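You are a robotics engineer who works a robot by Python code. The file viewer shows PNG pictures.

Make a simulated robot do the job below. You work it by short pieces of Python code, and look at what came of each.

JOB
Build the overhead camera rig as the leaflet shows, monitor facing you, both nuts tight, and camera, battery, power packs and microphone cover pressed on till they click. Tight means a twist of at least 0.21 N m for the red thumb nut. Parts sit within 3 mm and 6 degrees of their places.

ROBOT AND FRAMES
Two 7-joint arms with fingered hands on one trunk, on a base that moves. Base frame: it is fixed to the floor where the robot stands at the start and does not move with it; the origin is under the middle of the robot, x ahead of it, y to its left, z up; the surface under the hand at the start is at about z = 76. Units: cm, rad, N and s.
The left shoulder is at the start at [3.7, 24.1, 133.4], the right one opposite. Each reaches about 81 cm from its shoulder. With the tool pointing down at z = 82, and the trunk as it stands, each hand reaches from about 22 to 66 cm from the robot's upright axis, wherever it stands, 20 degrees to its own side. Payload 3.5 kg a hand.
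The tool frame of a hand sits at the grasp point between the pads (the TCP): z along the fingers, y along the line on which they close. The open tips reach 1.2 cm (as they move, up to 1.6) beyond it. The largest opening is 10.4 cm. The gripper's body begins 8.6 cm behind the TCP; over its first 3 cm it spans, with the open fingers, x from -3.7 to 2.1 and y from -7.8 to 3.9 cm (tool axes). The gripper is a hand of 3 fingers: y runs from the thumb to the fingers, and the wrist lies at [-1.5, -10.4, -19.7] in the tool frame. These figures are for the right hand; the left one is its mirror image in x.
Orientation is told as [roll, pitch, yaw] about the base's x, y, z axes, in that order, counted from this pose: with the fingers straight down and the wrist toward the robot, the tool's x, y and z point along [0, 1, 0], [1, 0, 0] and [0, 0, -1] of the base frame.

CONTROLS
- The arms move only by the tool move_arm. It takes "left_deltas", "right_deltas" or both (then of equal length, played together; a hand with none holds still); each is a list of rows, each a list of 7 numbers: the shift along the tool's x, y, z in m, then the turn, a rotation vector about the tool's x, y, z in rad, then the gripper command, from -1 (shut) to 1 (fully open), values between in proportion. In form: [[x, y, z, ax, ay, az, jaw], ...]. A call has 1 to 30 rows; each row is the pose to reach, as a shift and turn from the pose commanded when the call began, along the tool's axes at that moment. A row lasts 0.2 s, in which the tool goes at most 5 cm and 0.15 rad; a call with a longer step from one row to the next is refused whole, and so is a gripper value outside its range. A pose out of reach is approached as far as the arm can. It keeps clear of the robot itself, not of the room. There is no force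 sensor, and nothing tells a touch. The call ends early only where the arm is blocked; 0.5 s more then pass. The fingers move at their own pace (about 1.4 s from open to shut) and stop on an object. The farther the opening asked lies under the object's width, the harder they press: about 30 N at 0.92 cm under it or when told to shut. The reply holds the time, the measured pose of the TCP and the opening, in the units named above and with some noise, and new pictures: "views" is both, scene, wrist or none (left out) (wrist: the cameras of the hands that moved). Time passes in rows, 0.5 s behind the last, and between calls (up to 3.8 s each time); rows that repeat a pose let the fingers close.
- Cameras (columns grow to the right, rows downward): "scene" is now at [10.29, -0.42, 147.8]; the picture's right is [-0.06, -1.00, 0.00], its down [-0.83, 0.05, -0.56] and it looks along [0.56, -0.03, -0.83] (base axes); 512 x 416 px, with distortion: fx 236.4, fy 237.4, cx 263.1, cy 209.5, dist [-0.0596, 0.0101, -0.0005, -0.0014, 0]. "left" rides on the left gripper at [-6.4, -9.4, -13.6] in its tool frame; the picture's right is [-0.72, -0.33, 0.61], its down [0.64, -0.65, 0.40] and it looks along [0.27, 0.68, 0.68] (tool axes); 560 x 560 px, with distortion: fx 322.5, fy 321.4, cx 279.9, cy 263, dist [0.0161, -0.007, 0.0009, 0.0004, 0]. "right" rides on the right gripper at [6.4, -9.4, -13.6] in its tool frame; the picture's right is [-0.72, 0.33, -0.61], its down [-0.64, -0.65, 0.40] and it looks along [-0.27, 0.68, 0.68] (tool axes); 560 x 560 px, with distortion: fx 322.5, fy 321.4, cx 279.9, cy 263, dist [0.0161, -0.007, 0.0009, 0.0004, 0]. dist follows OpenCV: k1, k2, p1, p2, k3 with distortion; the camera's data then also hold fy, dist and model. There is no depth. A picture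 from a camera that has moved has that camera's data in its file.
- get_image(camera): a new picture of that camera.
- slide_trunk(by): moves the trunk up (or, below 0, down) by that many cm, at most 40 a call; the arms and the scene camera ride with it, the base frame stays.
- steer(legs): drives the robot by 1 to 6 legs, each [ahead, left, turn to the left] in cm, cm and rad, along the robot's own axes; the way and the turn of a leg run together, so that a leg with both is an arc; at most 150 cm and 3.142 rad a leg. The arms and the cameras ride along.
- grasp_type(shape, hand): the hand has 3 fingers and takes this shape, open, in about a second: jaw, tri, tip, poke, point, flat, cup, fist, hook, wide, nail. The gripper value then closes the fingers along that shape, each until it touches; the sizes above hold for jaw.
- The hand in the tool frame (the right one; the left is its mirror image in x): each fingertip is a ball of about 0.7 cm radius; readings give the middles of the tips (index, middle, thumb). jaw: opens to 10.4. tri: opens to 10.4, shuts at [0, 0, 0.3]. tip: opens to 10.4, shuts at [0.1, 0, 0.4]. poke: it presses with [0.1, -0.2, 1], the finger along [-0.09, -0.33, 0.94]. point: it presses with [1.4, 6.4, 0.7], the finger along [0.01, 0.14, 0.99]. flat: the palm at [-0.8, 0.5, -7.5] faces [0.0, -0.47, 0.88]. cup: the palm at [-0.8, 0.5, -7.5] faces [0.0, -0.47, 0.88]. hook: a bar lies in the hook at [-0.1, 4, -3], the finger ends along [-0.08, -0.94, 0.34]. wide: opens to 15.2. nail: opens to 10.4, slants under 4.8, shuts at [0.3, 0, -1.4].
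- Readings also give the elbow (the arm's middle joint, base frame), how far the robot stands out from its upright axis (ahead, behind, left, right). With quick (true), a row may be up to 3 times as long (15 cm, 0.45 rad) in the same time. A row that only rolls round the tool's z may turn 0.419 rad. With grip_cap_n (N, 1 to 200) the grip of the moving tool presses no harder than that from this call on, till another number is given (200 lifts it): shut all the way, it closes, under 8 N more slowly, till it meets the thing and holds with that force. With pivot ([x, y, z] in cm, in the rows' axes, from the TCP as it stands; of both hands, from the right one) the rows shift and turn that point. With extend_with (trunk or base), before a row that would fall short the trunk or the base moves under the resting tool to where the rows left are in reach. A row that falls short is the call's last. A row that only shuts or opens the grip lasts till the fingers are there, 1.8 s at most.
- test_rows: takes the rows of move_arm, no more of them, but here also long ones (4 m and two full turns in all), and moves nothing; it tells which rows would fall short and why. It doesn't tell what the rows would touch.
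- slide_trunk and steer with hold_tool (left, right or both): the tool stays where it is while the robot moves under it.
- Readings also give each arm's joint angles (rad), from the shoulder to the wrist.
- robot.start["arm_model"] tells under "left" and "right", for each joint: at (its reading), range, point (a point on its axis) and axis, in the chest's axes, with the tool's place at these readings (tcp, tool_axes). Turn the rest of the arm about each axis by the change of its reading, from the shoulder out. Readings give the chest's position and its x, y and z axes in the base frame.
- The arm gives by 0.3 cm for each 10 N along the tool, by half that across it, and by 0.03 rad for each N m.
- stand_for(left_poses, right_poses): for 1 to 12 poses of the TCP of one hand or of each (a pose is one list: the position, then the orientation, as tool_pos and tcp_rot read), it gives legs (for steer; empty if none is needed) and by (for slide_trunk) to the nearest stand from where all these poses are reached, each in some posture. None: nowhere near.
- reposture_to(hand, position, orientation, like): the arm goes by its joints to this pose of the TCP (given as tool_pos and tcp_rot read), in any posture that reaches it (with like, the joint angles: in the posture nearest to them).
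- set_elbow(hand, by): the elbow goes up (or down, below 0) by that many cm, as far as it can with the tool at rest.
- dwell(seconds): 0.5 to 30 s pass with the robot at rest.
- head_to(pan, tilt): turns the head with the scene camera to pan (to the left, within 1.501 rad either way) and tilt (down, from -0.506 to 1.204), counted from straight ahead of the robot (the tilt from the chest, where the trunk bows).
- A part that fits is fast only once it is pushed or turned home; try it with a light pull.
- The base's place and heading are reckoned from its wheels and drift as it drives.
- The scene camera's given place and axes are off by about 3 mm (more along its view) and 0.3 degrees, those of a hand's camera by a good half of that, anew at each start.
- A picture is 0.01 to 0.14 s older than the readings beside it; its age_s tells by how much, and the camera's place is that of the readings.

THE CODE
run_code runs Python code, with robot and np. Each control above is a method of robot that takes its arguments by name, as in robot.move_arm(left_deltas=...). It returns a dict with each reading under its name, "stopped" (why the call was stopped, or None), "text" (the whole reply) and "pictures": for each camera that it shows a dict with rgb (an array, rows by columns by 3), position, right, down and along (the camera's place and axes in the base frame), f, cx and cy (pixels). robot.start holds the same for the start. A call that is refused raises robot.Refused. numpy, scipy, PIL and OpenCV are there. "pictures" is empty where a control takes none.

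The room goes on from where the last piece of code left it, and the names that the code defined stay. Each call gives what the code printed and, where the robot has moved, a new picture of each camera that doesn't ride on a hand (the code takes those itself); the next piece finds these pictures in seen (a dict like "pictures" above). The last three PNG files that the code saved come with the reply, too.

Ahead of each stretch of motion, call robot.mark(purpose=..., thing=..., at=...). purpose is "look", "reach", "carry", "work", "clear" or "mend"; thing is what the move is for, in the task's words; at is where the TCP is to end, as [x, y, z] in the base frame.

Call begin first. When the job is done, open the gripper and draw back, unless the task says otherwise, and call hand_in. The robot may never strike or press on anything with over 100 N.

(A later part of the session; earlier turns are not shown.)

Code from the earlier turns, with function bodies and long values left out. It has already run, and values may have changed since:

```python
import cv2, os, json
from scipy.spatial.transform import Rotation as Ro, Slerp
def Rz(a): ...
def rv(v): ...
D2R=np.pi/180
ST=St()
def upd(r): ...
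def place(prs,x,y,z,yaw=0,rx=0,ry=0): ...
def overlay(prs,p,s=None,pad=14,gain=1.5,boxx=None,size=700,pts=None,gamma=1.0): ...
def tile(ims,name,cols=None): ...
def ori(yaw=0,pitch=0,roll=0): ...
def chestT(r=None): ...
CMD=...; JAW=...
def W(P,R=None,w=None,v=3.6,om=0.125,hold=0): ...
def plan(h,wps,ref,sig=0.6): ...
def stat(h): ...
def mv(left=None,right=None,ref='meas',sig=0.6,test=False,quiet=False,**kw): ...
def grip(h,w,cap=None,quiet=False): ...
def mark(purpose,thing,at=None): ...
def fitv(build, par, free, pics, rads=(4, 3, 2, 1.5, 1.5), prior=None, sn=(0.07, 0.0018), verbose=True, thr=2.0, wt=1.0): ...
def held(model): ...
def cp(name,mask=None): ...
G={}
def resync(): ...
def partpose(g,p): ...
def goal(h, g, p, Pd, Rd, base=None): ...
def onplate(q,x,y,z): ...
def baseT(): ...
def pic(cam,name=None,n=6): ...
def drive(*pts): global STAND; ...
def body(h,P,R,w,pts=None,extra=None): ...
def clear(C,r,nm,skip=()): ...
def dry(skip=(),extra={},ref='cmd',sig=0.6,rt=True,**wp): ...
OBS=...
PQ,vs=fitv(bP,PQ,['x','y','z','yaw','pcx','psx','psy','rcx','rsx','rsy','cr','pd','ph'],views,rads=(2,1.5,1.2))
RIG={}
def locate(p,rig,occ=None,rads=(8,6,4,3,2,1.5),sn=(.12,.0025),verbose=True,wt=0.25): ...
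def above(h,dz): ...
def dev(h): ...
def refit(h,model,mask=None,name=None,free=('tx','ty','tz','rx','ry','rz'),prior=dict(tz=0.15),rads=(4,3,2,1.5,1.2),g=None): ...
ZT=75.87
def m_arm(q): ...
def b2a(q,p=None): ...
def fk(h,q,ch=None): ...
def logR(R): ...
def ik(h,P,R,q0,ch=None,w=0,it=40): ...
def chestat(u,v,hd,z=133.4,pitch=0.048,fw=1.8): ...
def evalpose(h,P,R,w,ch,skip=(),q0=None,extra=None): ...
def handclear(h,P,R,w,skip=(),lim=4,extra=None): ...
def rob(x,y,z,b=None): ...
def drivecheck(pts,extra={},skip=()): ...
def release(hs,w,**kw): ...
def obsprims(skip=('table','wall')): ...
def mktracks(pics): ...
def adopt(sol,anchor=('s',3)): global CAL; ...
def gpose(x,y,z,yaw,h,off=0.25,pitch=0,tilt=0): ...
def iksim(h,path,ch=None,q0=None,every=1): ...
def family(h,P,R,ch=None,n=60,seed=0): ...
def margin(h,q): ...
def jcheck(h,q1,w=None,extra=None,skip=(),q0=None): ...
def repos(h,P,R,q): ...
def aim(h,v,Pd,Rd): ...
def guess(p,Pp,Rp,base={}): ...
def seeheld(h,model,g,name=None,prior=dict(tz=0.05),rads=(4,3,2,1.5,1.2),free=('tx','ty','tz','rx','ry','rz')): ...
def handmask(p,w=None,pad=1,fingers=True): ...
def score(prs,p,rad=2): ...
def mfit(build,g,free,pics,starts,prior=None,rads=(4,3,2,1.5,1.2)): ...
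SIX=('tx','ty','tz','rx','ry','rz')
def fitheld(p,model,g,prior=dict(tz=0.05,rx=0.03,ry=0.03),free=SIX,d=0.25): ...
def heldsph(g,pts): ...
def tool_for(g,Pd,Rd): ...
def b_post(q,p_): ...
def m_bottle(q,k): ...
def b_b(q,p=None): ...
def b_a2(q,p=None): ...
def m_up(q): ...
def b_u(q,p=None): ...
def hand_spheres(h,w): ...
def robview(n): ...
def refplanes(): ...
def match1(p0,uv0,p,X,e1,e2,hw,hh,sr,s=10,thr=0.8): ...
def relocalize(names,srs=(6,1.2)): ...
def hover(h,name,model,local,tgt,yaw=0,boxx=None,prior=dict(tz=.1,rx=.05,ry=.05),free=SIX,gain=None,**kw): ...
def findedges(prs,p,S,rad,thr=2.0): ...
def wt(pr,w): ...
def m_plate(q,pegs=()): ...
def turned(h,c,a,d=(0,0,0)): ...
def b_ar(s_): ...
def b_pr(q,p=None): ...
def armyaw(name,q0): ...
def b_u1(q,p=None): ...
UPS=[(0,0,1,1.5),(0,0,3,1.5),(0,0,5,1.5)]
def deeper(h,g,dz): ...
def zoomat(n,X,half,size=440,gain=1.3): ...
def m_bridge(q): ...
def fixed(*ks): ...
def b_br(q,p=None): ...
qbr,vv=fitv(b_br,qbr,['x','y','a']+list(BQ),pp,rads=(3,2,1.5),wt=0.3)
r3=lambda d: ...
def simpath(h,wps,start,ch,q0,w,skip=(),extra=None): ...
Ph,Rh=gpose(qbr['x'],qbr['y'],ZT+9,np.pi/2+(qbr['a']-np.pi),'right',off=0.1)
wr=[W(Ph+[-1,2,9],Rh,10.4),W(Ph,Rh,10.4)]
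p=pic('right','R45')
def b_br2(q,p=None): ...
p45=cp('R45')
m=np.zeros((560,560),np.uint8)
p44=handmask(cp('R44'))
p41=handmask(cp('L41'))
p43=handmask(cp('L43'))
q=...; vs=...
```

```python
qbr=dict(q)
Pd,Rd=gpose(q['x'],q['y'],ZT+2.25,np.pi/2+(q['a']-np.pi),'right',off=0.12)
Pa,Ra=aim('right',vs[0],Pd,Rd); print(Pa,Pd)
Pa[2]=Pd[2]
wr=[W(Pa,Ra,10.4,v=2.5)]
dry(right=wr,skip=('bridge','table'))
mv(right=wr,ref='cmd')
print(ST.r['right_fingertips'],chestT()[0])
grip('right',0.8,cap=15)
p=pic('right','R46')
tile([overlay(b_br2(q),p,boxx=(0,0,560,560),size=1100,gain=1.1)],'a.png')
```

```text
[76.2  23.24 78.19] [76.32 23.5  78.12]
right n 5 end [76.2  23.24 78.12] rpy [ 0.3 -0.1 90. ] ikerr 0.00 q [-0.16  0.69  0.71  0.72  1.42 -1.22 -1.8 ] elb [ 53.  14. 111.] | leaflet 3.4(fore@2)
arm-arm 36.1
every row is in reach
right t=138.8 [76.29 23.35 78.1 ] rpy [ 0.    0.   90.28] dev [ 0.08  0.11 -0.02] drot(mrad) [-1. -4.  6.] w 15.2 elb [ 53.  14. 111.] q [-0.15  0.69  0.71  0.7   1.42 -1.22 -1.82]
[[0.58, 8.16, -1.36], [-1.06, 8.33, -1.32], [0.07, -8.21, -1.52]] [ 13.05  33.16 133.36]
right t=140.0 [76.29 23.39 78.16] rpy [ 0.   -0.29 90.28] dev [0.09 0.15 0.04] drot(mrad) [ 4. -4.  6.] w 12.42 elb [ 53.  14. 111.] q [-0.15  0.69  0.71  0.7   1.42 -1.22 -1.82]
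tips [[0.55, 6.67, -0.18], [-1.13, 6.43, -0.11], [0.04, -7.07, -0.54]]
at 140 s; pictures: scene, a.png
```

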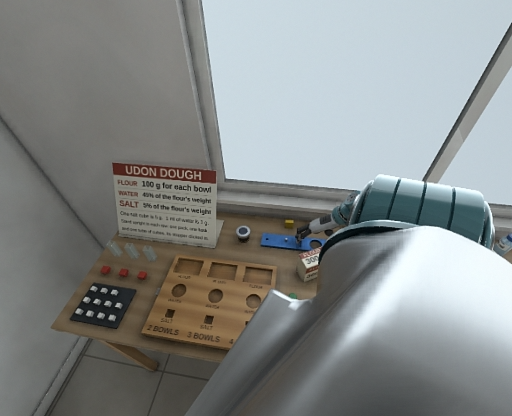

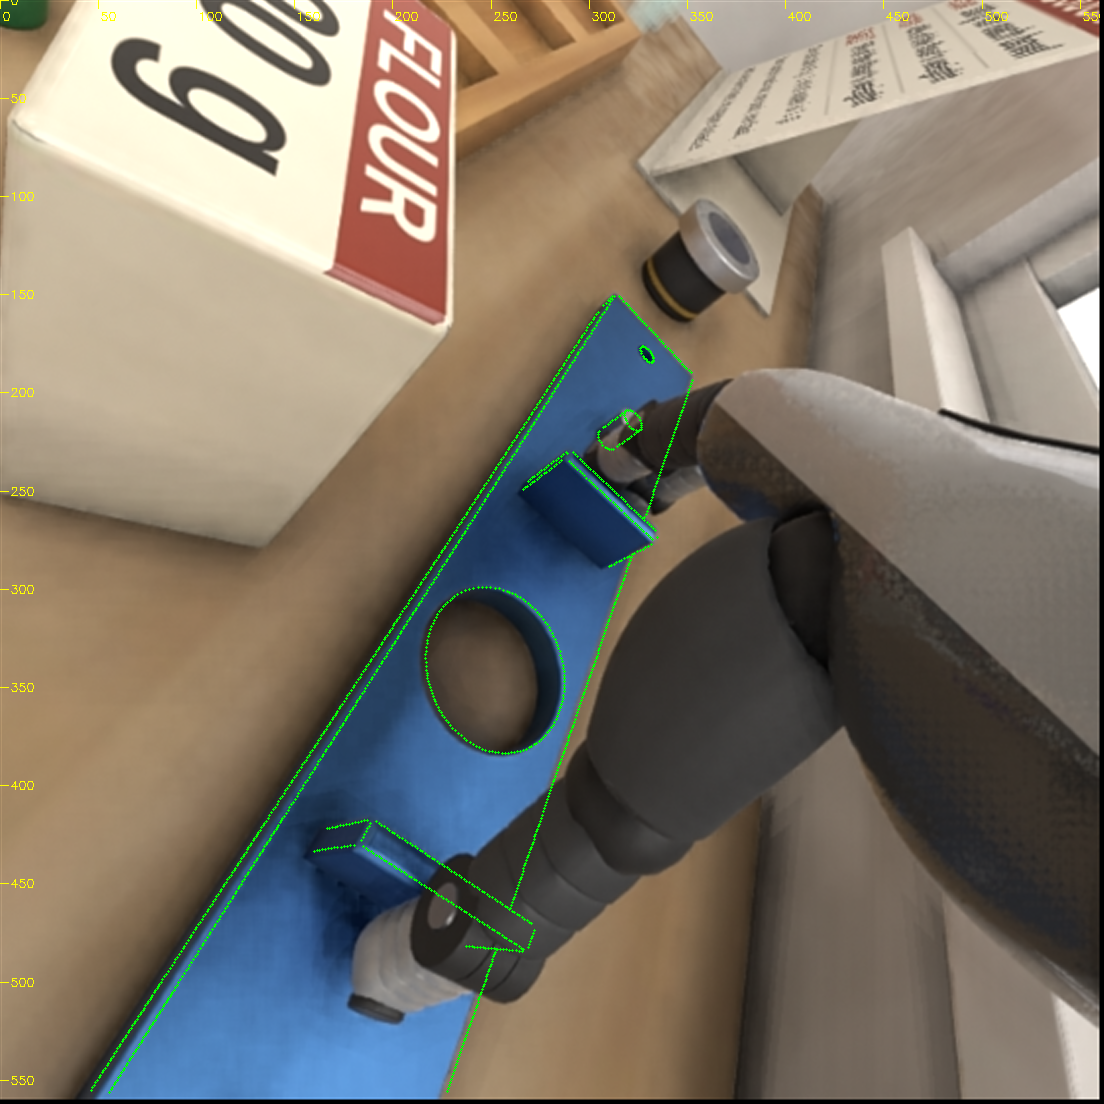

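```python
def widemask(p):
    m=np.zeros((560,560),np.uint8)
    cv2.fillPoly(m,[np.array([(560,222),(400,183),(355,188),(325,198),(292,228),(330,266),(372,266),(345,280),(310,310),(295,385),(232,425),(208,440),(205,462),(180,470),(172,512),(205,526),(268,514),(290,470),(345,442),(425,365),(470,450),(560,525)],np.int32)],1); p['mask']=m; return p
def fitbr(p,g,prior=None): return mfit(held(m_bridge),g,SIX,[widemask(p)],[{},{'tz':.2},{'tz':-.2},{'ty':.2},{'ty':-.2}],prior)
g=guess(p,[qbr['x'],qbr['y'],ZT],Rz(qbr['a']),{k:v for k,v in qbr.items() if k not in'xya'}); print(r3({k:g[k] for k in SIX}))
g=G['right']=fitbr(p,g)
BRS=[(x,y,0.6,1.6) for y in np.linspace(-19.2,19.2,14) for x in(-1.6,1.6)]
OBS.pop('bridge',None)
EX={'left':heldsph(G['left'],UPS),'right':heldsph(G['right'],BRS)}
P0,R0=CMD['right']
wr=[W(P0+[0,0,2],R0,0.8,v=1.5),W(P0+[0,0.8,16],R0,0.8,v=3.0)]
dry(right=wr,extra=EX)
mark('carry','blue bridge',onplate(PQ,0,0,19.2))
mv(right=wr,ref='cmd')
p=pic('right','R47'); print(ST.r['right_fingertips']); g=G['right']=fitbr(p,g)
tile([overlay(held(m_bridge)(g,p),p,boxx=(0,0,560,560),size=1100,gain=1.1)],'a.png')
```

```text
{'tx': -0.196, 'ty': -0.053, 'tz': 2.339, 'rx': 0.005, 'ry': -0.0, 'rz': -1.565}
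score 0.70 {'tx': -0.031, 'ty': -0.211, 'tz': 2.282, 'rx': 0.007, 'ry': 0.017, 'rz': -1.564}
right n 8 end [76.2  24.04 94.12] rpy [ 0.3 -0.1 90. ] ikerr 0.01 q [-0.52  0.71  0.96  1.42  1.47 -1.41 -1.27] elb [ 51.   6. 114.] | table -0.8(held@0), b135 2.8(held@0), f300 3.4(held@3), leaflet 3.4(fore@1), mic 3.4(held@2)
arm-arm 36.1
every row is in reach
right t=142.0 [76.29 24.2  94.17] rpy [ 0.   -0.11 90.16] dev [0.08 0.16 0.05] drot(mrad) [ 1. -4.  4.] w 12.08 elb [ 51.   7. 114.] q [-0.51  0.71  0.96  1.42  1.46 -1.42 -1.27]
[[0.69, 6.38, -0.1], [-1.12, 6.46, -0.04], [-0.02, -7.2, -0.35]]
score 0.70 {'tx': -0.165, 'ty': -0.258, 'tz': 2.494, 'rx': 0.003, 'ry': -0.048, 'rz': -1.564}
at 142 s; pictures: scene, a.png
```

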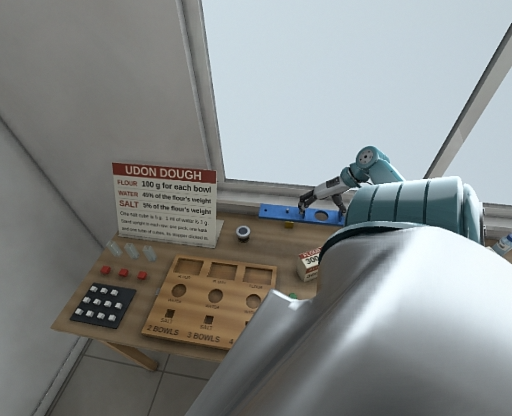

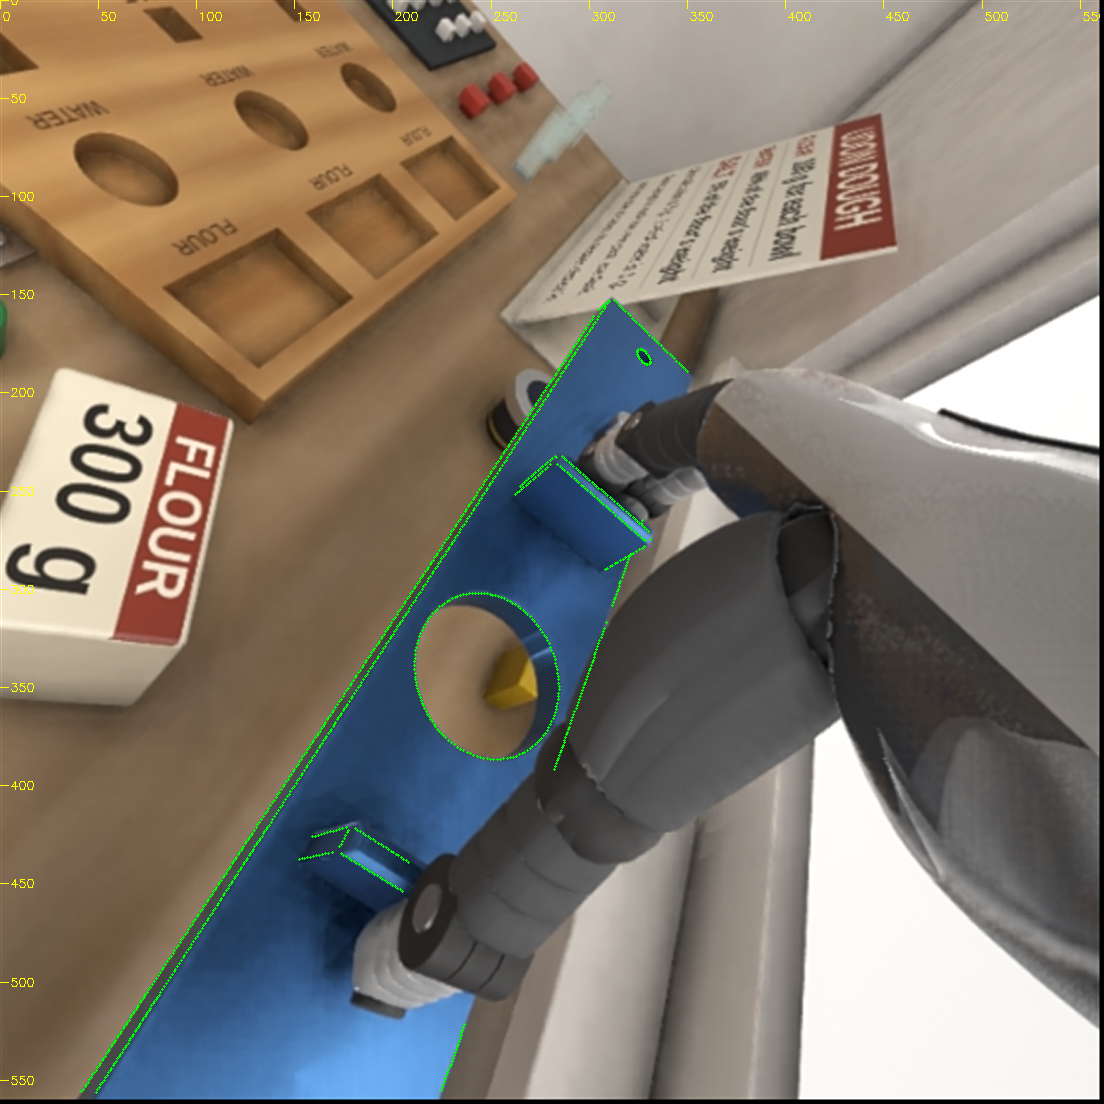

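```python
EX={'left':heldsph(G['left'],UPS),'right':heldsph(G['right'],BRS)}
b=baseT(); Pc=rob(33,-43,112); Rc=ori(b[2]-0*D2R)
wr=[W(Pc+[2,-8,-3],ori(80*D2R),0.8),W(Pc,Rc,0.8)]
dry(right=wr,extra=EX)
path=plan('right',wr,CMD['right']); qr=iksim('right',path)[-1][0]
ql=np.array(ST.r['left_joint angles'])
for u,v,hd in[(2,-64,0),(4,-60,0),(6,-56,0),(4,-56,-10),(6,-50,-20),(8,-52,-10),(0,-56,0)]:
    bb=np.array([u,v,hd*D2R]); ch=chestat(*bb); print(u,v,hd)
    simpath('right',[(onplate(PQ,0,0,30),ori(-np.pi/2)),(onplate(PQ,0,0,19.4),ori(-np.pi/2))],(rob(33,-43,112,bb),ori(bb[2])),ch,qr,12,skip=('upR',),extra=EX['right'])
    simpath('left',[(onplate(PQ,0,18.5,26),ori(0)),(onplate(PQ,0,18.5,16.3),ori(0))],(rob(35.7,21,103.7,bb),ori(bb[2])),ch,ql,2,skip=('postL','armL'),extra=EX['left'])
```

```text
right n 10 end [ 64.79  43.37 112.  ] rpy [ 0.   0.  64.9] ikerr 0.01 q [-0.4   0.96  0.77  2.36  1.1  -1.49  0.3 ] elb [ 57.   9. 118.] | 
arm-arm 36.1
every row is in reach
2 -64 0
  q [ 1.26 -0.39 -1.57  0.44  0.88 -1.79  2.44] err 1.07 marg 0.01 j2 maxdq 0.42 postR 2.0(held), postL 2.2(held), armR 4.8(held), armL 4.9(held)
  q [ 0.4   0.3  -0.47  1.72  0.13 -1.32  0.51] err 0.00 marg 0.10 j4 maxdq 0.11 b60 8.2(held), b180 9.7(finger), leaflet 9.9(back), plate 10.4(held)
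4 -60 0
  q [ 1.37 -0.2  -1.84  0.8   1.22 -1.81  2.63] err 0.01 marg 0.01 j6 maxdq 0.46 postR 2.0(held), postL 2.2(held), armR 4.8(held), armL 4.9(held)
  q [ 0.39  0.26 -0.55  1.77  0.05 -1.38  0.59] err 0.00 marg 0.09 j4 maxdq 0.10 b60 8.2(held), leaflet 8.8(finger), b180 9.7(finger), plate 10.4(held)
6 -56 0
  q [ 1.41 -0.   -1.87  1.14  1.26 -1.82  2.77] err 0.01 marg 0.01 j6 maxdq 0.44 postR 2.0(held), postL 2.2(held), armR 4.8(held), armL 4.9(held)
  q [ 0.38  0.2  -0.64  1.8  -0.03 -1.43  0.67] err 0.00 marg 0.08 j4 maxdq 0.10 leaflet 6.2(finger), b60 8.2(held), b180 9.7(finger), plate 10.4(held)
4 -56 -10
  q [ 1.31 -0.37 -1.79  0.58  1.07 -1.76  2.41] err 0.01 marg 0.01 j6 maxdq 0.46 postR 2.0(held), postL 2.2(held), armR 4.8(held), armL 4.9(held)
  q [ 0.28  0.31 -0.49  1.9  -0.02 -1.45  0.71] err 0.00 marg 0.11 j4 maxdq 0.12 b60 8.2(held), leaflet 9.6(held), b180 9.7(finger), plate 10.4(held)
6 -50 -20
  q [ 1.3  -0.36 -1.76  0.69  0.96 -1.75  2.34] err 0.04 marg 0.01 j4 maxdq 0.46 postR 2.0(held), postL 2.2(held), armR 4.8(held), armL 4.9(held)
  q [ 0.18  0.32 -0.48  2.02 -0.14 -1.57  0.86] err 0.00 marg 0.07 j4 maxdq 0.08 b60 8.2(held), leaflet 9.4(held), b180 9.7(finger), plate 10.4(held)
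8 -52 -10
  q [ 1.38 -0.09 -1.85  1.13  1.17 -1.82  2.67] err 0.08 marg 0.01 j4 maxdq 0.44 postR 2.0(held), postL 2.2(held), armR 4.8(held), armL 4.9(held)
  q [ 0.25  0.26 -0.61  1.97 -0.13 -1.54  0.8 ] err 0.00 marg 0.08 j4 maxdq 0.10 leaflet 5.8(held), b60 8.2(held), b180 9.7(finger), plate 10.4(held)
0 -56 0
  q [ 1.33 -0.17 -1.73  0.63  1.07 -1.77  2.43] err 0.01 marg 0.01 j6 maxdq 0.45 postR 2.0(held), postL 2.2(held), armR 4.8(held), armL 4.9(held)
  q [ 0.53  0.14 -0.6   1.55  0.02 -1.33  0.61] err 0.00 marg 0.10 j4 maxdq 0.13 leaflet 8.1(finger), b60 8.2(held), b180 9.7(finger), plate 10.4(held)
at 142 s; pictures: scene
```

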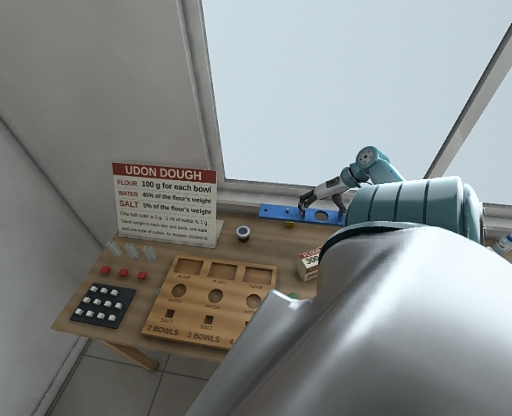

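```python
print(ST.r['trunk travel left (down, up)'])
for u,v,hd,z in[(8,-52,0,133.4),(8,-52,0,143),(10,-42,-15,133.4),(10,-42,-15,143)]:
    ch=chestat(u,v,hd*D2R,z); print(u,v,hd,z)
    for q in family('right',onplate(PQ,0,0,19.4),ori(-np.pi/2),ch,n=80):
        pts=fk('right',q,ch)[2]; c=clear(*body('right',onplate(PQ,0,0,19.4),ori(-np.pi/2),12,pts),('upR',)); k=min(c,key=lambda k:c[k][0])
        print('  ',q,'marg %.2f j%d'%margin('right',q),pts[3].round(0),k,'%.1f'%c[k][0])
```

```text
[-42.8, 32.6]
8 -52 0 133.4
   [ 1.82 -0.15 -2.55  1.38  1.9  -1.29  2.85] marg 0.01 j3 [ 41. -70. 137.] postL 11.0
   [ 1.26  0.19 -1.64  1.38  1.03 -1.98  2.78] marg 0.02 j6 [ 40. -79. 123.] postL 11.0
8 -52 0 143
   [ 0.95  0.08 -1.42  1.09  0.6  -1.89  2.58] marg 0.11 j6 [ 36. -76. 124.] postL 11.0
   [ 0.85  0.06 -1.24  1.09  0.39 -1.95  2.48] marg 0.06 j6 [ 34. -75. 122.] postL 11.0
   [ 0.71 -0.01 -0.96  1.09  0.06 -1.98  2.3 ] marg 0.02 j6 [ 32. -73. 120.] postL 11.0
   [ 0.62 -0.09 -0.75  1.09 -0.2  -1.97  2.16] marg 0.03 j6 [ 30. -71. 119.] postL 11.0
   [ 0.53 -0.21 -0.5   1.09 -0.53 -1.91  2.  ] marg 0.09 j6 [ 27. -68. 118.] postL 11.0
   [ 0.46 -0.39 -0.19  1.09 -0.89 -1.78  1.84] marg 0.01 j2 [ 25. -64. 119.] postL 11.0
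10 -42 -15 133.4
   [ 1.17  0.15 -1.51  1.36  0.75 -1.99  2.46] marg 0.02 j6 [ 33. -75. 120.] postL 11.0
   [ 0.52 -0.33 -0.39  1.36  2.35  1.97 -1.63] marg 0.04 j6 [ 25. -60. 109.] postL 11.0
   [ 0.51 -0.36 -0.35  1.36 -0.85 -1.94  1.48] marg 0.04 j2 [ 25. -59. 110.] postL 11.0
10 -42 -15 143
   [ 0.97  0.06 -1.48  1.06  0.53 -1.79  2.38] marg 0.22 j6 [ 31. -71. 125.] postL 11.0
   [ 0.85  0.03 -1.24  1.06  0.26 -1.84  2.24] marg 0.17 j6 [ 29. -70. 122.] postL 11.0
   [ 0.75 -0.02 -1.04  1.07  0.05 -1.86  2.12] marg 0.15 j6 [ 28. -69. 121.] postL 11.0
   [ 0.65 -0.09 -0.83  1.06 -0.21 -1.85  1.99] marg 0.16 j6 [ 27. -66. 119.] postL 11.0
   [ 0.56 -0.2  -0.59  1.06 -0.5  -1.79  1.84] marg 0.20 j2 [ 25. -63. 118.] postL 11.0
   [ 0.48 -0.36 -0.28  1.06 -0.84 -1.67  1.68] marg 0.04 j2 [ 24. -59. 119.] postL 11.0
at 142 s; pictures: none, as the robot has not moved
```

```python
for u,v,hd,z in[(12,-50,0,150),(12,-44,0,150),(12,-44,-15,150),(12,-38,-15,150),(12,-38,-25,150),(12,-32,-25,150),(12,-44,-15,156),(12,-38,-20,145)]:
    bb=np.array([u,v,hd*D2R]); ch=chestat(*bb,z); print(u,v,hd,z); dz=z-133.4
    simpath('right',[(onplate(PQ,0,0,30),ori(-np.pi/2)),(onplate(PQ,0,0,19.4),ori(-np.pi/2))],(rob(33,-43,112+dz,bb),ori(bb[2])),ch,qr,12,skip=('upR','postL','postR','armL','armR'),extra=EX['right'])
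    simpath('left',[(onplate(PQ,0,18.5,30),ori(0)),(onplate(PQ,0,18.5,16.3),ori(0))],(rob(35.7,21,103.7+dz,bb),ori(bb[2])),ch,ql,2,skip=('postL','armL'),extra=EX['left'])
```

```text
12 -50 0 150
  q [ 0.91  0.12 -1.66  1.06  0.72 -1.7   2.73] err 0.01 marg 0.01 j6 maxdq 0.42 b180 10.0(held), leaflet 10.8(held), b60 11.6(held), camera 15.1(held)
  q [ 0.21  0.06 -0.8   1.33 -0.36 -0.98  0.96] err 0.00 marg 0.07 j4 maxdq 0.12 leaflet 7.4(held), b60 8.2(held), b180 9.7(finger), plate 10.4(held)
12 -44 0 150
  q [ 0.86  0.3  -1.57  1.21  0.63 -1.71  2.67] err 0.01 marg 0.01 j6 maxdq 0.39 b180 10.0(held), leaflet 10.8(held), b60 11.6(held), camera 15.1(held)
  q [ 0.29 -0.08 -0.89  1.16 -0.43 -1.    1.08] err 0.00 marg 0.06 j4 maxdq 0.13 leaflet 5.8(held), b60 8.2(held), b180 9.7(finger), plate 10.4(held)
12 -44 -15 150
  q [ 0.85 -0.07 -1.51  0.8   0.44 -1.61  2.4 ] err 0.01 marg 0.01 j6 maxdq 0.34 b180 10.0(held), leaflet 10.8(held), b60 11.6(held), camera 15.1(held)
  q [ 0.15  0.09 -0.74  1.41 -0.46 -1.1   1.16] err 0.00 marg 0.07 j4 maxdq 0.12 b60 8.2(held), leaflet 8.3(held), b180 9.7(finger), plate 10.4(held)
12 -38 -15 150
  q [ 0.52 -0.11 -0.61  0.93 -0.43 -1.59  1.92] err 0.01 marg 0.01 j6 maxdq 0.28 b180 10.0(held), leaflet 10.8(held), b60 11.6(held), camera 15.1(held)
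  q [ 0.26 -0.05 -0.81  1.2  -0.5  -1.12  1.25] err 0.00 marg 0.07 j4 maxdq 0.13 leaflet 6.4(held), b60 8.2(held), b180 9.7(finger), plate 10.4(held)
12 -38 -25 150
  q [ 0.73 -0.3  -0.84  0.5  -0.28 -1.42  2.01] err 0.01 marg 0.02 j6 maxdq 0.31 b180 10.0(held), leaflet 10.8(held), b60 11.6(held), camera 15.1(held)
  q [ 0.16  0.06 -0.71  1.37 -0.51 -1.18  1.29] err 0.00 marg 0.08 j4 maxdq 0.14 b60 8.2(held), leaflet 8.6(held), b180 9.7(finger), plate 10.4(held)
12 -32 -25 150
  q [ 0.73 -0.17 -0.8   0.59 -0.25 -1.39  1.92] err 0.01 marg 0.09 j6 maxdq 0.29 b180 10.0(held), leaflet 10.8(held), b60 11.6(held), camera 15.1(held)
  q [ 0.3  -0.09 -0.77  1.13 -0.53 -1.18  1.37] err 0.00 marg 0.07 j4 maxdq 0.14 leaflet 6.7(held), b60 8.2(held), b180 9.7(finger), plate 10.4(held)
12 -44 -15 156
  q [ 0.58 -0.29 -0.61  0.49 -0.51 -1.37  2.14] err 1.23 marg 0.05 j4 maxdq 0.28 b180 10.0(held), leaflet 10.8(held), b60 11.6(held), camera 15.1(held)
  q [ 0.19  0.01 -0.71  1.08 -0.57 -0.88  1.29] err 0.00 marg 0.07 j4 maxdq 0.16 b60 8.2(held), b180 9.7(finger), leaflet 9.8(held), plate 10.4(held)
12 -38 -20 145
  q [ 0.95  0.06 -1.52  1.04  0.5  -1.7   2.32] err 0.01 marg 0.01 j6 maxdq 0.35 b180 10.0(held), leaflet 10.8(held), b60 11.6(held), camera 15.1(held)
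  q [ 0.21  0.05 -0.78  1.51 -0.44 -1.32  1.19] err 0.00 marg 0.07 j4 maxdq 0.13 leaflet 5.0(held), b60 8.2(held), b180 9.7(finger), plate 10.4(held)
at 142 s; pictures: none, as the robot has not moved
```

```python
for u,v,hd,z in[(12,-42,-12,149),(12,-38,-15,149),(12,-36,-20,149),(12,-40,-15,152)]:
    bb=np.array([u,v,hd*D2R]); ch=chestat(*bb,z); print(u,v,hd,z); dz=z-133.4
    qq,path,out=simpath('right',[(onplate(PQ,-4,-12,27),ori(-45*D2R)),(onplate(PQ,0,0,25),ori(-np.pi/2)),(onplate(PQ,0,0,19.4),ori(-np.pi/2))],(rob(33,-43,112+dz,bb),ori(bb[2])),ch,qr,12,skip=('upR','postL','postR','armL','armR'),extra=EX['right'])
    if v==-38:
        for o,pp in list(zip(out,path))[::2]: print('     ',o[0],pp[0],o[2][3].round(0))
```

```text
12 -42 -12 149
  q [ 0.45 -0.19 -0.5   1.   -0.57 -1.65  1.9 ] err 0.00 marg 0.13 j4 maxdq 0.18 b180 10.0(held), leaflet 10.8(held), b60 11.6(held), camera 15.1(held)
12 -38 -15 149
  q [ 0.48 -0.15 -0.5   0.98 -0.54 -1.6   1.85] err 0.00 marg 0.15 j4 maxdq 0.18 b180 10.0(held), leaflet 10.8(held), b60 11.6(held), camera 15.1(held)
      [-0.39  0.96  0.65  2.36  0.98 -1.44  0.4 ] [ 34.22 -87.03 125.47] [ -2. -86. 134.]
      [-0.28  1.    0.31  2.35  0.74 -1.37  0.64] [ 37.18 -84.93 121.21] [  0. -87. 133.]
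      [-0.08  0.94 -0.03  2.28  0.5  -1.39  0.81] [ 40.13 -82.83 116.94] [  4. -86. 131.]
      [ 0.06  0.78 -0.24  2.16  0.28 -1.43  0.89] [ 43.09 -80.73 112.68] [  7. -83. 127.]
      [ 0.15  0.62 -0.38  2.    0.1  -1.43  0.96] [ 46.04 -78.63 108.42] [ 10. -80. 124.]
      [ 0.22  0.46 -0.46  1.79 -0.06 -1.39  1.05] [ 49.   -76.53 104.16] [ 13. -76. 122.]
      [ 0.26  0.31 -0.5   1.72 -0.23 -1.53  1.2 ] [ 50.01 -73.53 103.66] [ 16. -72. 121.]
      [ 0.31  0.16 -0.52  1.6  -0.37 -1.64  1.36] [ 51.01 -70.54 103.16] [ 19. -68. 121.]
      [ 0.38  0.01 -0.53  1.44 -0.48 -1.73  1.54] [ 52.02 -67.54 102.66] [ 21. -64. 121.]
      [ 0.45 -0.13 -0.5   1.23 -0.55 -1.78  1.73] [ 53.03 -64.54 102.16] [ 24. -61. 123.]
      [ 0.48 -0.15 -0.5   0.98 -0.54 -1.6   1.85] [ 53.03 -64.54  96.56] [ 25. -60. 123.]
12 -36 -20 149
  q [ 0.55 -0.19 -0.55  0.85 -0.52 -1.53  1.84] err 0.01 marg 0.16 j4 maxdq 0.19 b180 10.0(held), leaflet 10.8(held), b60 11.6(held), camera 15.1(held)
12 -40 -15 152
  q [ 0.52 -0.23 -0.45  0.75 -0.61 -1.48  1.94] err 0.01 marg 0.14 j4 maxdq 0.19 b180 10.0(held), leaflet 10.8(held), b60 11.6(held), camera 15.1(held)
at 142 s; pictures: none, as the robot has not moved
```

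```python
upd(robot.slide_trunk(by=15.6)); resync(); stat('left'); stat('right'); print(chestT())
b=baseT(); Pc=rob(36,-41,113.5); Rc=ori(b[2]-10*D2R)
wr=[W(Pc,Rc,0.8)]
dry(right=wr,extra=EX)
```

```text
left t=144.5 [  8.53  72.6  119.22] rpy [ 0.11  0.06 65.29] dev [0. 0. 0.] drot(mrad) [0. 0. 0.] w 1.97 elb [-16.  54. 121.] q [ 0.1   0.4  -0.29  2.46  0.17 -1.81  0.5 ]
right t=144.5 [ 76.35  24.21 109.65] rpy [ 0.06 -0.11 90.16] dev [0. 0. 0.] drot(mrad) [0. 0. 0.] w 11.96 elb [ 51.   7. 129.] q [-0.46  0.7   0.95  1.39  1.4  -1.45 -1.27]
(array([ 12.36,  31.89, 149.02]), array([[ 0.43, -0.91,  0.  ],
       [ 0.91,  0.43,  0.01],
       [-0.01,  0.  ,  1.  ]]))
right n 9 end [ 64.25  46.94 113.5 ] rpy [ 0.   0.  54.9] ikerr 0.01 q [-0.16  0.4   0.39  2.16  0.45 -1.45  0.08] elb [ 46.  16. 122.] | 
arm-arm 36.1
every row is in reach
at 145 s; pictures: scene
```

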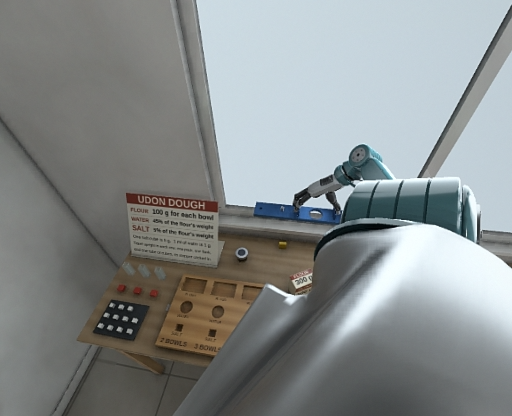

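```python
Pc=rob(33,-41,113.5); Rc=ori(b[2]-15*D2R)
wr=[W(Pc,Rc,0.8,v=3.0)]
dry(right=wr,extra=EX)
mv(right=wr,ref='cmd')
p=pic('right','R48'); g=G['right']=fitbr(p,G['right'])
for pts in([(12,-38,-15*D2R)],[(8,-3,25*D2R),(12,-38,-15*D2R)]): print(drivecheck(pts,EX))
```

```text
right n 10 end [ 62.98  44.22 113.5 ] rpy [ 0.   0.  49.9] ikerr 0.00 q [-0.24  0.32  0.45  2.27  0.39 -1.48  0.11] elb [ 43.  15. 121.] | 
arm-arm 36.1
every row is in reach
right t=147.0 [ 63.09  44.22 113.69] rpy [ 0.17 -0.29 49.88] dev [ 0.12 -0.01  0.19] drot(mrad) [ 6. -1. -0.] w 12.12 elb [ 42.  15. 120.] q [-0.24  0.3   0.46  2.27  0.38 -1.48  0.09]
score 0.72 {'tx': -0.075, 'ty': -0.312, 'tz': 2.449, 'rx': 0.016, 'ry': 0.015, 'rz': -1.568}
drive: max u 24.6 right/wall -1.9(held), right/leaflet 7.7(held)
-1.874207026340335
drive: max u 13.4 right/leaflet 7.7(held), right/wall 8.1(held)
7.690253457230268
at 147 s; pictures: scene
```

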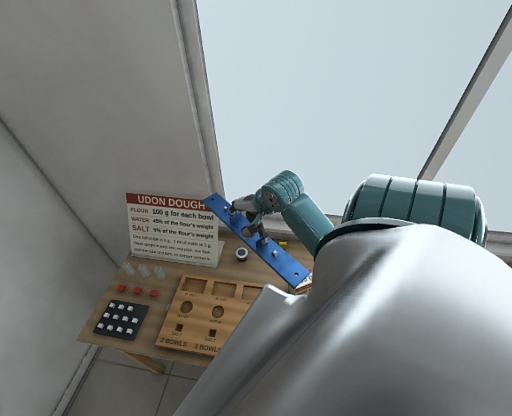

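```python
pts=[(6.5,-3,25*D2R),(11.3,-38,-15*D2R)]
print(drivecheck(pts,EX))
mark('carry','upper post and blue bridge',onplate(PQ,0,18.5,16.3))
drive(*pts)
upd(robot.head_to(pan=-0.15,tilt=0.95))
pic('scene','S49'); pic('left','L49'); pic('right','R49')
relocalize(['S49','L49','R49'])
print(baseT())
tile([overlay(obsprims(),cp(n),boxx=(0,0,560,560) if n[0]!='S' else (100,60,420,360),size=900,gain=1.1) for n in['S49','L49']],'a.png')
```

```text
drive: max u 12.8 right/leaflet 7.7(held), right/wall 8.8(held)
7.687619329009117
t 151.8 baseT [ 10.88 -38.59] -0.2624 chest [ 11.34 -38.05 148.87] out [41.1, 24.0, 41.8, 44.5]
  left T [ 50.81 -27.24 119.25] rpyT(deg) [  0.11   0.06 -14.69] w 1.93 elb [ 27.59  -6.09 121.33] q [0.106, 0.4, -0.288, 2.456, 0.171, -1.812, 0.504]
  right T [ 32.3  -85.84 113.46] rpyT(deg) [  0.    0.  -30.5] w 12.04 elb [  0.24 -70.35 120.64] q [-0.232, 0.298, 0.456, 2.267, 0.375, -1.485, 0.093]
reloc [1.05 0.33 0.01] n [47 24  1] of 74 med 0.08
reloc [ 0.01 -0.    0.  ] n [48 23  1] of 72 med 0.04
base [ 11.94 -38.28  -0.25]
[ 11.94 -38.28  -0.25]
at 153 s; pictures: scene, a.png
```

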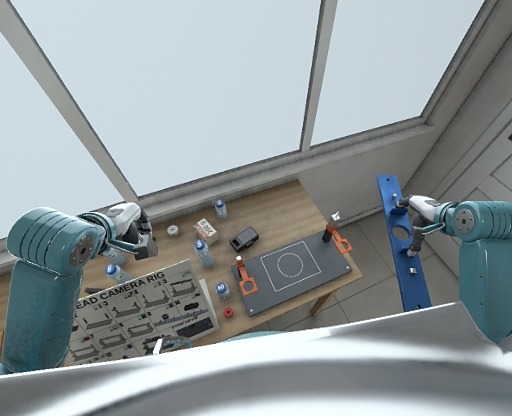

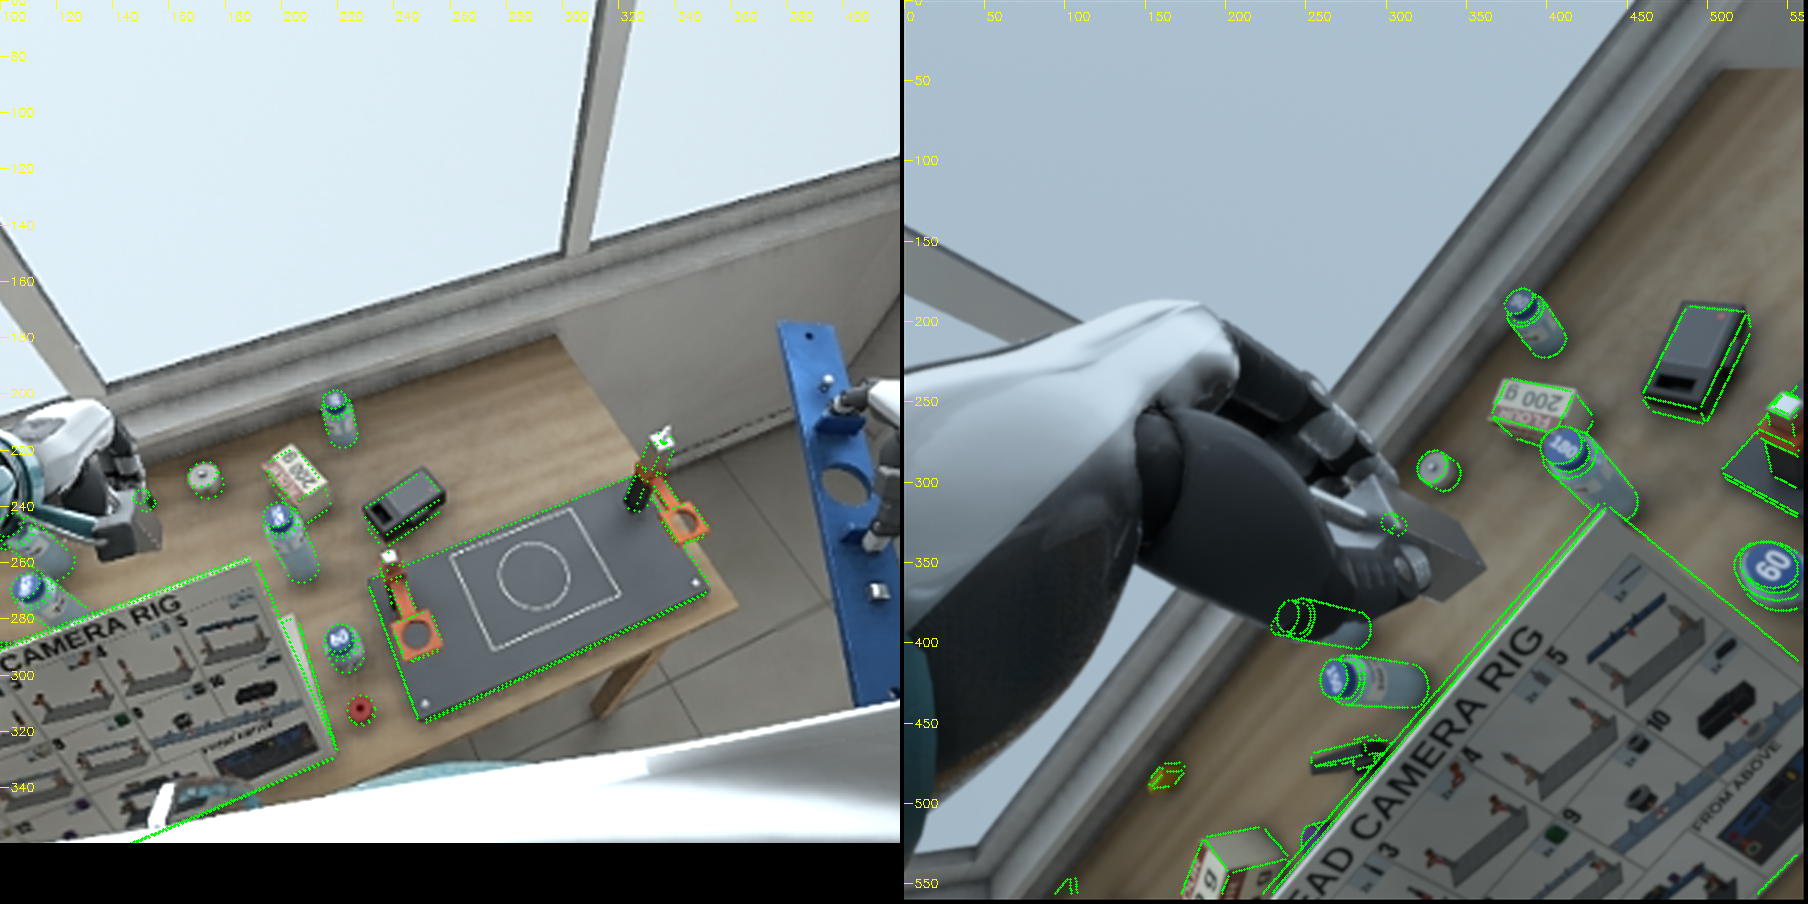

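```python
g=G['left']
Ph,Rh=tool_for(g,onplate(PQ,0,18.5,15.4),Rz(PQ['yaw']))
wl=[W(Ph+[0,1,12],Rh,0.8),W(Ph+[0,0,3],Rh,0.8),W(Ph,Rh,0.8,v=2)]
dry(left=wl,extra=EX,skip=('postL','armL'))
```

```text
left n 12 end [ 53.09 -46.09  97.93] rpy [ 0.   0.2 -0.2] ikerr 0.01 q [ 0.23 -0.07 -0.76  1.38 -0.46 -1.26  1.1 ] elb [ 28. -21. 120.] | 
arm-arm 23.3
every row is in reach
at 153 s; pictures: scene
```

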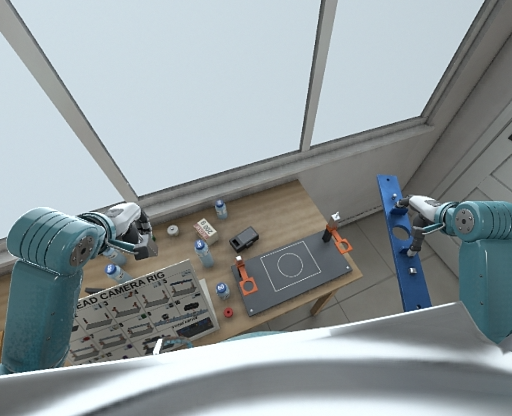

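```python
mark('carry','upper post',onplate(PQ,0,18.5,16.3))
mv(left=wl,ref='cmd')
g,v=hover('left','L50',m_up,RIG['postL']+RIG['armL'],(0,18.5,15.4))
```

```text
left t=156.1 [ 53.07 -46.17  97.94] rpy [ 0.06  0.11 -0.4 ] dev [-0.02 -0.08  0.01] drot(mrad) [ 1. -2. -4.] w 1.97 elb [ 30. -20. 120.] q [ 0.28 -0.01 -0.86  1.38 -0.39 -1.29  1.18]
score 0.54 {'tx': 0.127, 'ty': -0.022, 'tz': 5.355, 'rx': 0.024, 'ry': -0.011, 'rz': 0.029}
fit:  | rms 0.08 n 612
    L50 [-0.08  0.12 -0.06] [-1.8 -1.1  0.5]
left part rel. target [-0.15  0.07  0.02] deg [-0.56  1.5  -1.78]
at 156 s; pictures: scene, left.png
```

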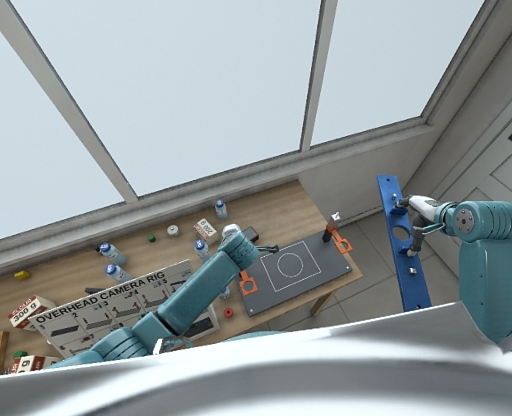

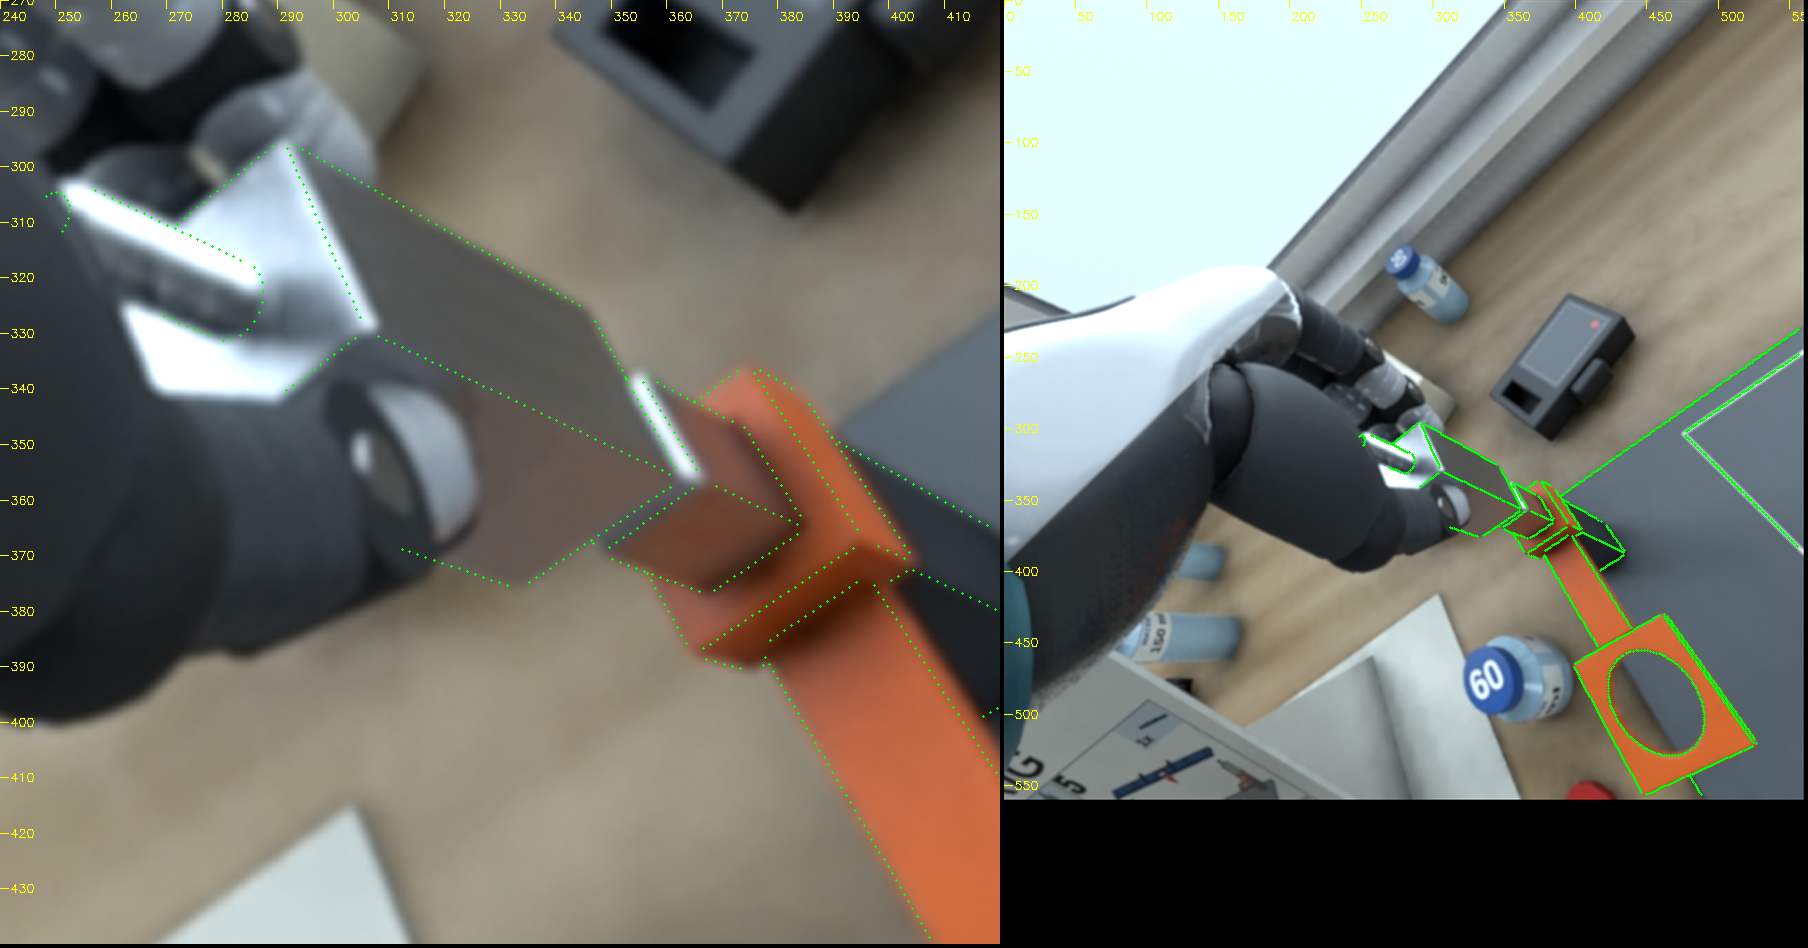

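```python
Pp,Rp=partpose(g,v)
Rd=rv(0.35*Ro.from_matrix(Rp@Rz(-PQ['yaw'])).as_rotvec())@Rz(PQ['yaw'])
P1,R1=goal('left',g,v,onplate(PQ,0,18.5,14.4),Rd); P2,R2=goal('left',g,v,onplate(PQ,0,18.5,13.0),Rd)
print(P1,P2,CMD['left'][0])
mark('work','upper post',P2-[0,0,2.05])
mv(left=[W(P1,R1,0.8,v=1.0),W(P2,R2,0.8,v=0.6)],ref='cmd')
g,v=hover('left','L51',m_up,RIG['postL']+RIG['armL'],(0,18.5,13.0))
```

```text
[ 53.15 -46.19  96.92] [ 53.15 -46.19  95.52] [ 53.09 -46.09  97.93]
left t=157.5 [ 53.15 -46.25  95.54] rpy [ 0.4  -0.63  1.04] dev [ 0.   -0.05  0.02] drot(mrad) [1. 2. 1.] w 1.89 elb [ 30. -21. 121.] q [ 0.32 -0.02 -0.93  1.25 -0.39 -1.24  1.3 ]
score 0.56 {'tx': 0.126, 'ty': -0.021, 'tz': 5.349, 'rx': 0.012, 'ry': -0.007, 'rz': -0.027}
fit:  | rms 0.14 n 604
    L51 [-0.12  0.16 -0.08] [3.9 4.6 7.7]
left part rel. target [0.03 0.08 0.03] deg [0.05 0.24 2.27]
at 157 s; pictures: scene, left.png
```

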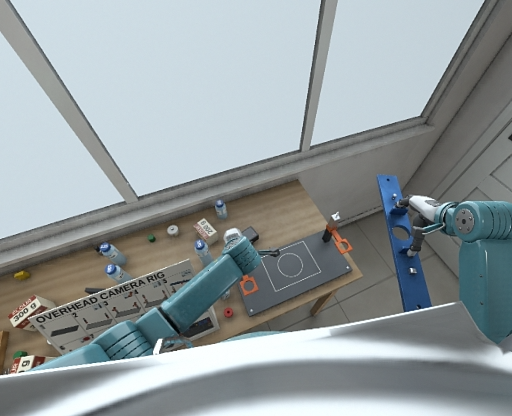

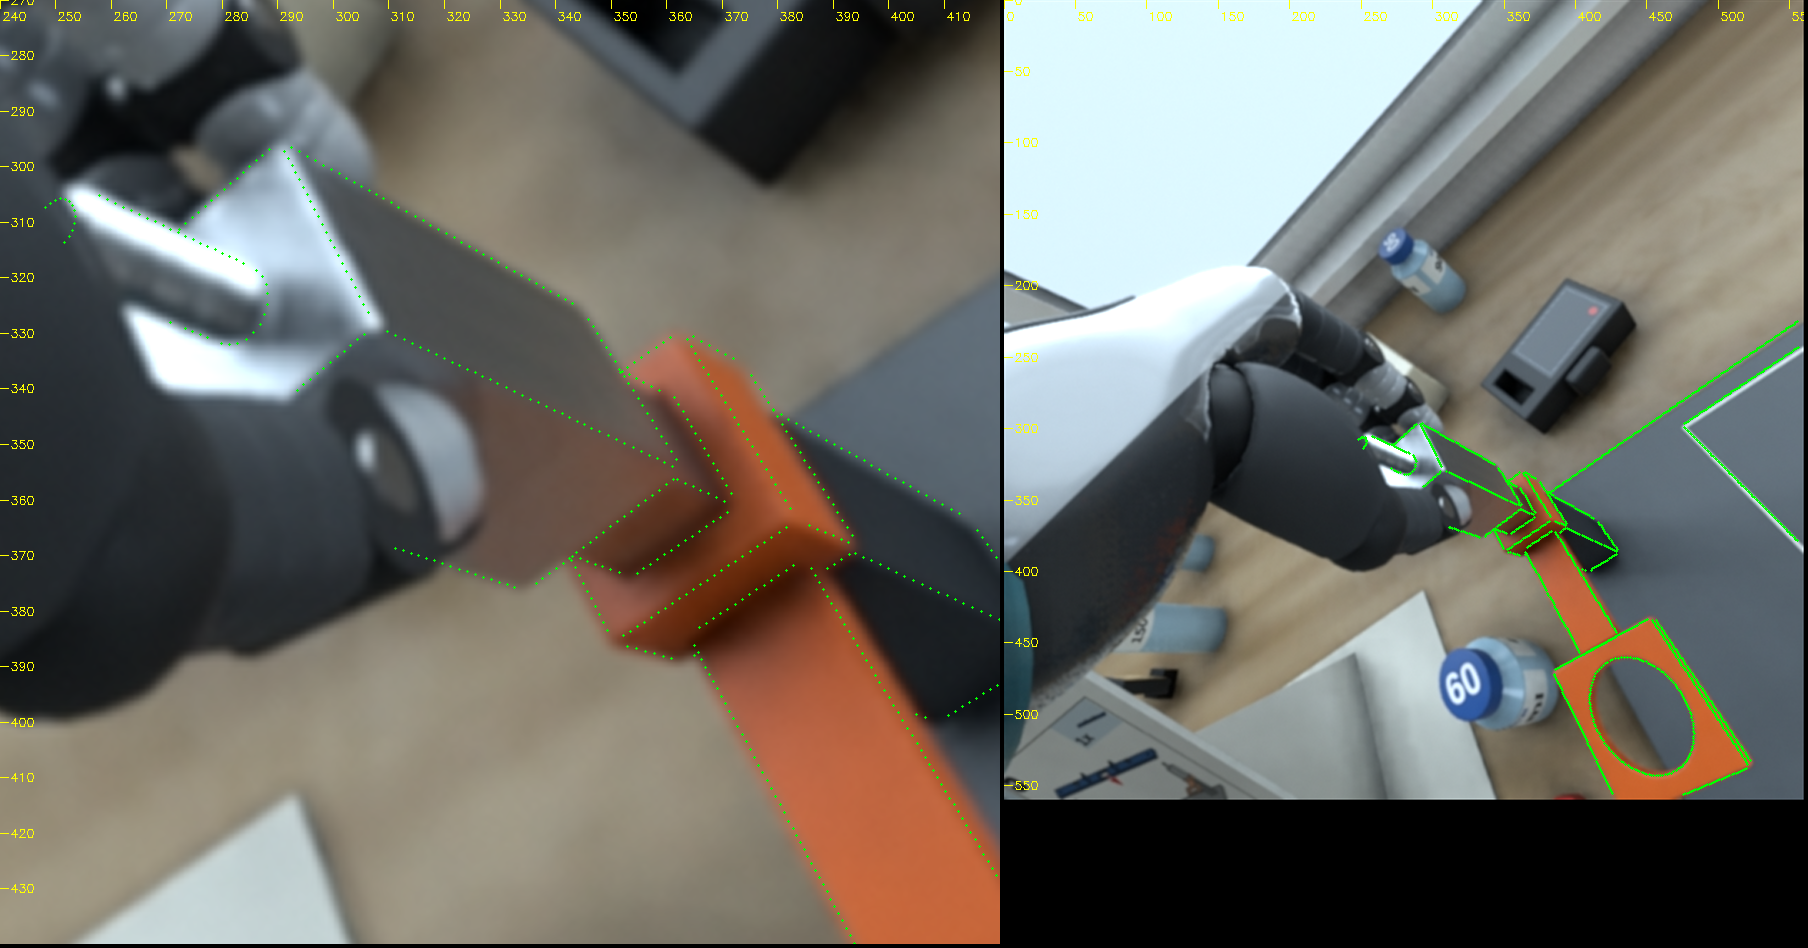

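```python
P3,R3=turned('left',onplate(PQ,0,18.5,0),-0.7*D2R,(0,-0.03,-2.25))
mv(left=[W(P3,R3,0.8,v=0.8,hold=1)],ref='cmd')
g,v=hover('left','L52',m_up,RIG['postL']+RIG['armL'],(0,18.5,10.95))
```

```text
left t=158.8 [ 53.09 -46.24  93.39] rpy [ 0.63 -0.69  0.12] dev [-0.06 -0.01  0.12] drot(mrad) [ 5.  1. -2.] w 1.89 elb [ 31. -21. 121.] q [ 0.36 -0.02 -0.99  1.15 -0.37 -1.17  1.36]
score 0.58 {'tx': 0.136, 'ty': -0.022, 'tz': 5.349, 'rx': 0.014, 'ry': -0.006, 'rz': -0.023}
fit:  | rms 0.12 n 604
    L52 [-0.11  0.19  0.02] [3.9 3.1 5.1]
left part rel. target [ 0.03  0.07 -0.19] deg [0.13 0.29 1.17]
at 159 s; pictures: scene, left.png
```

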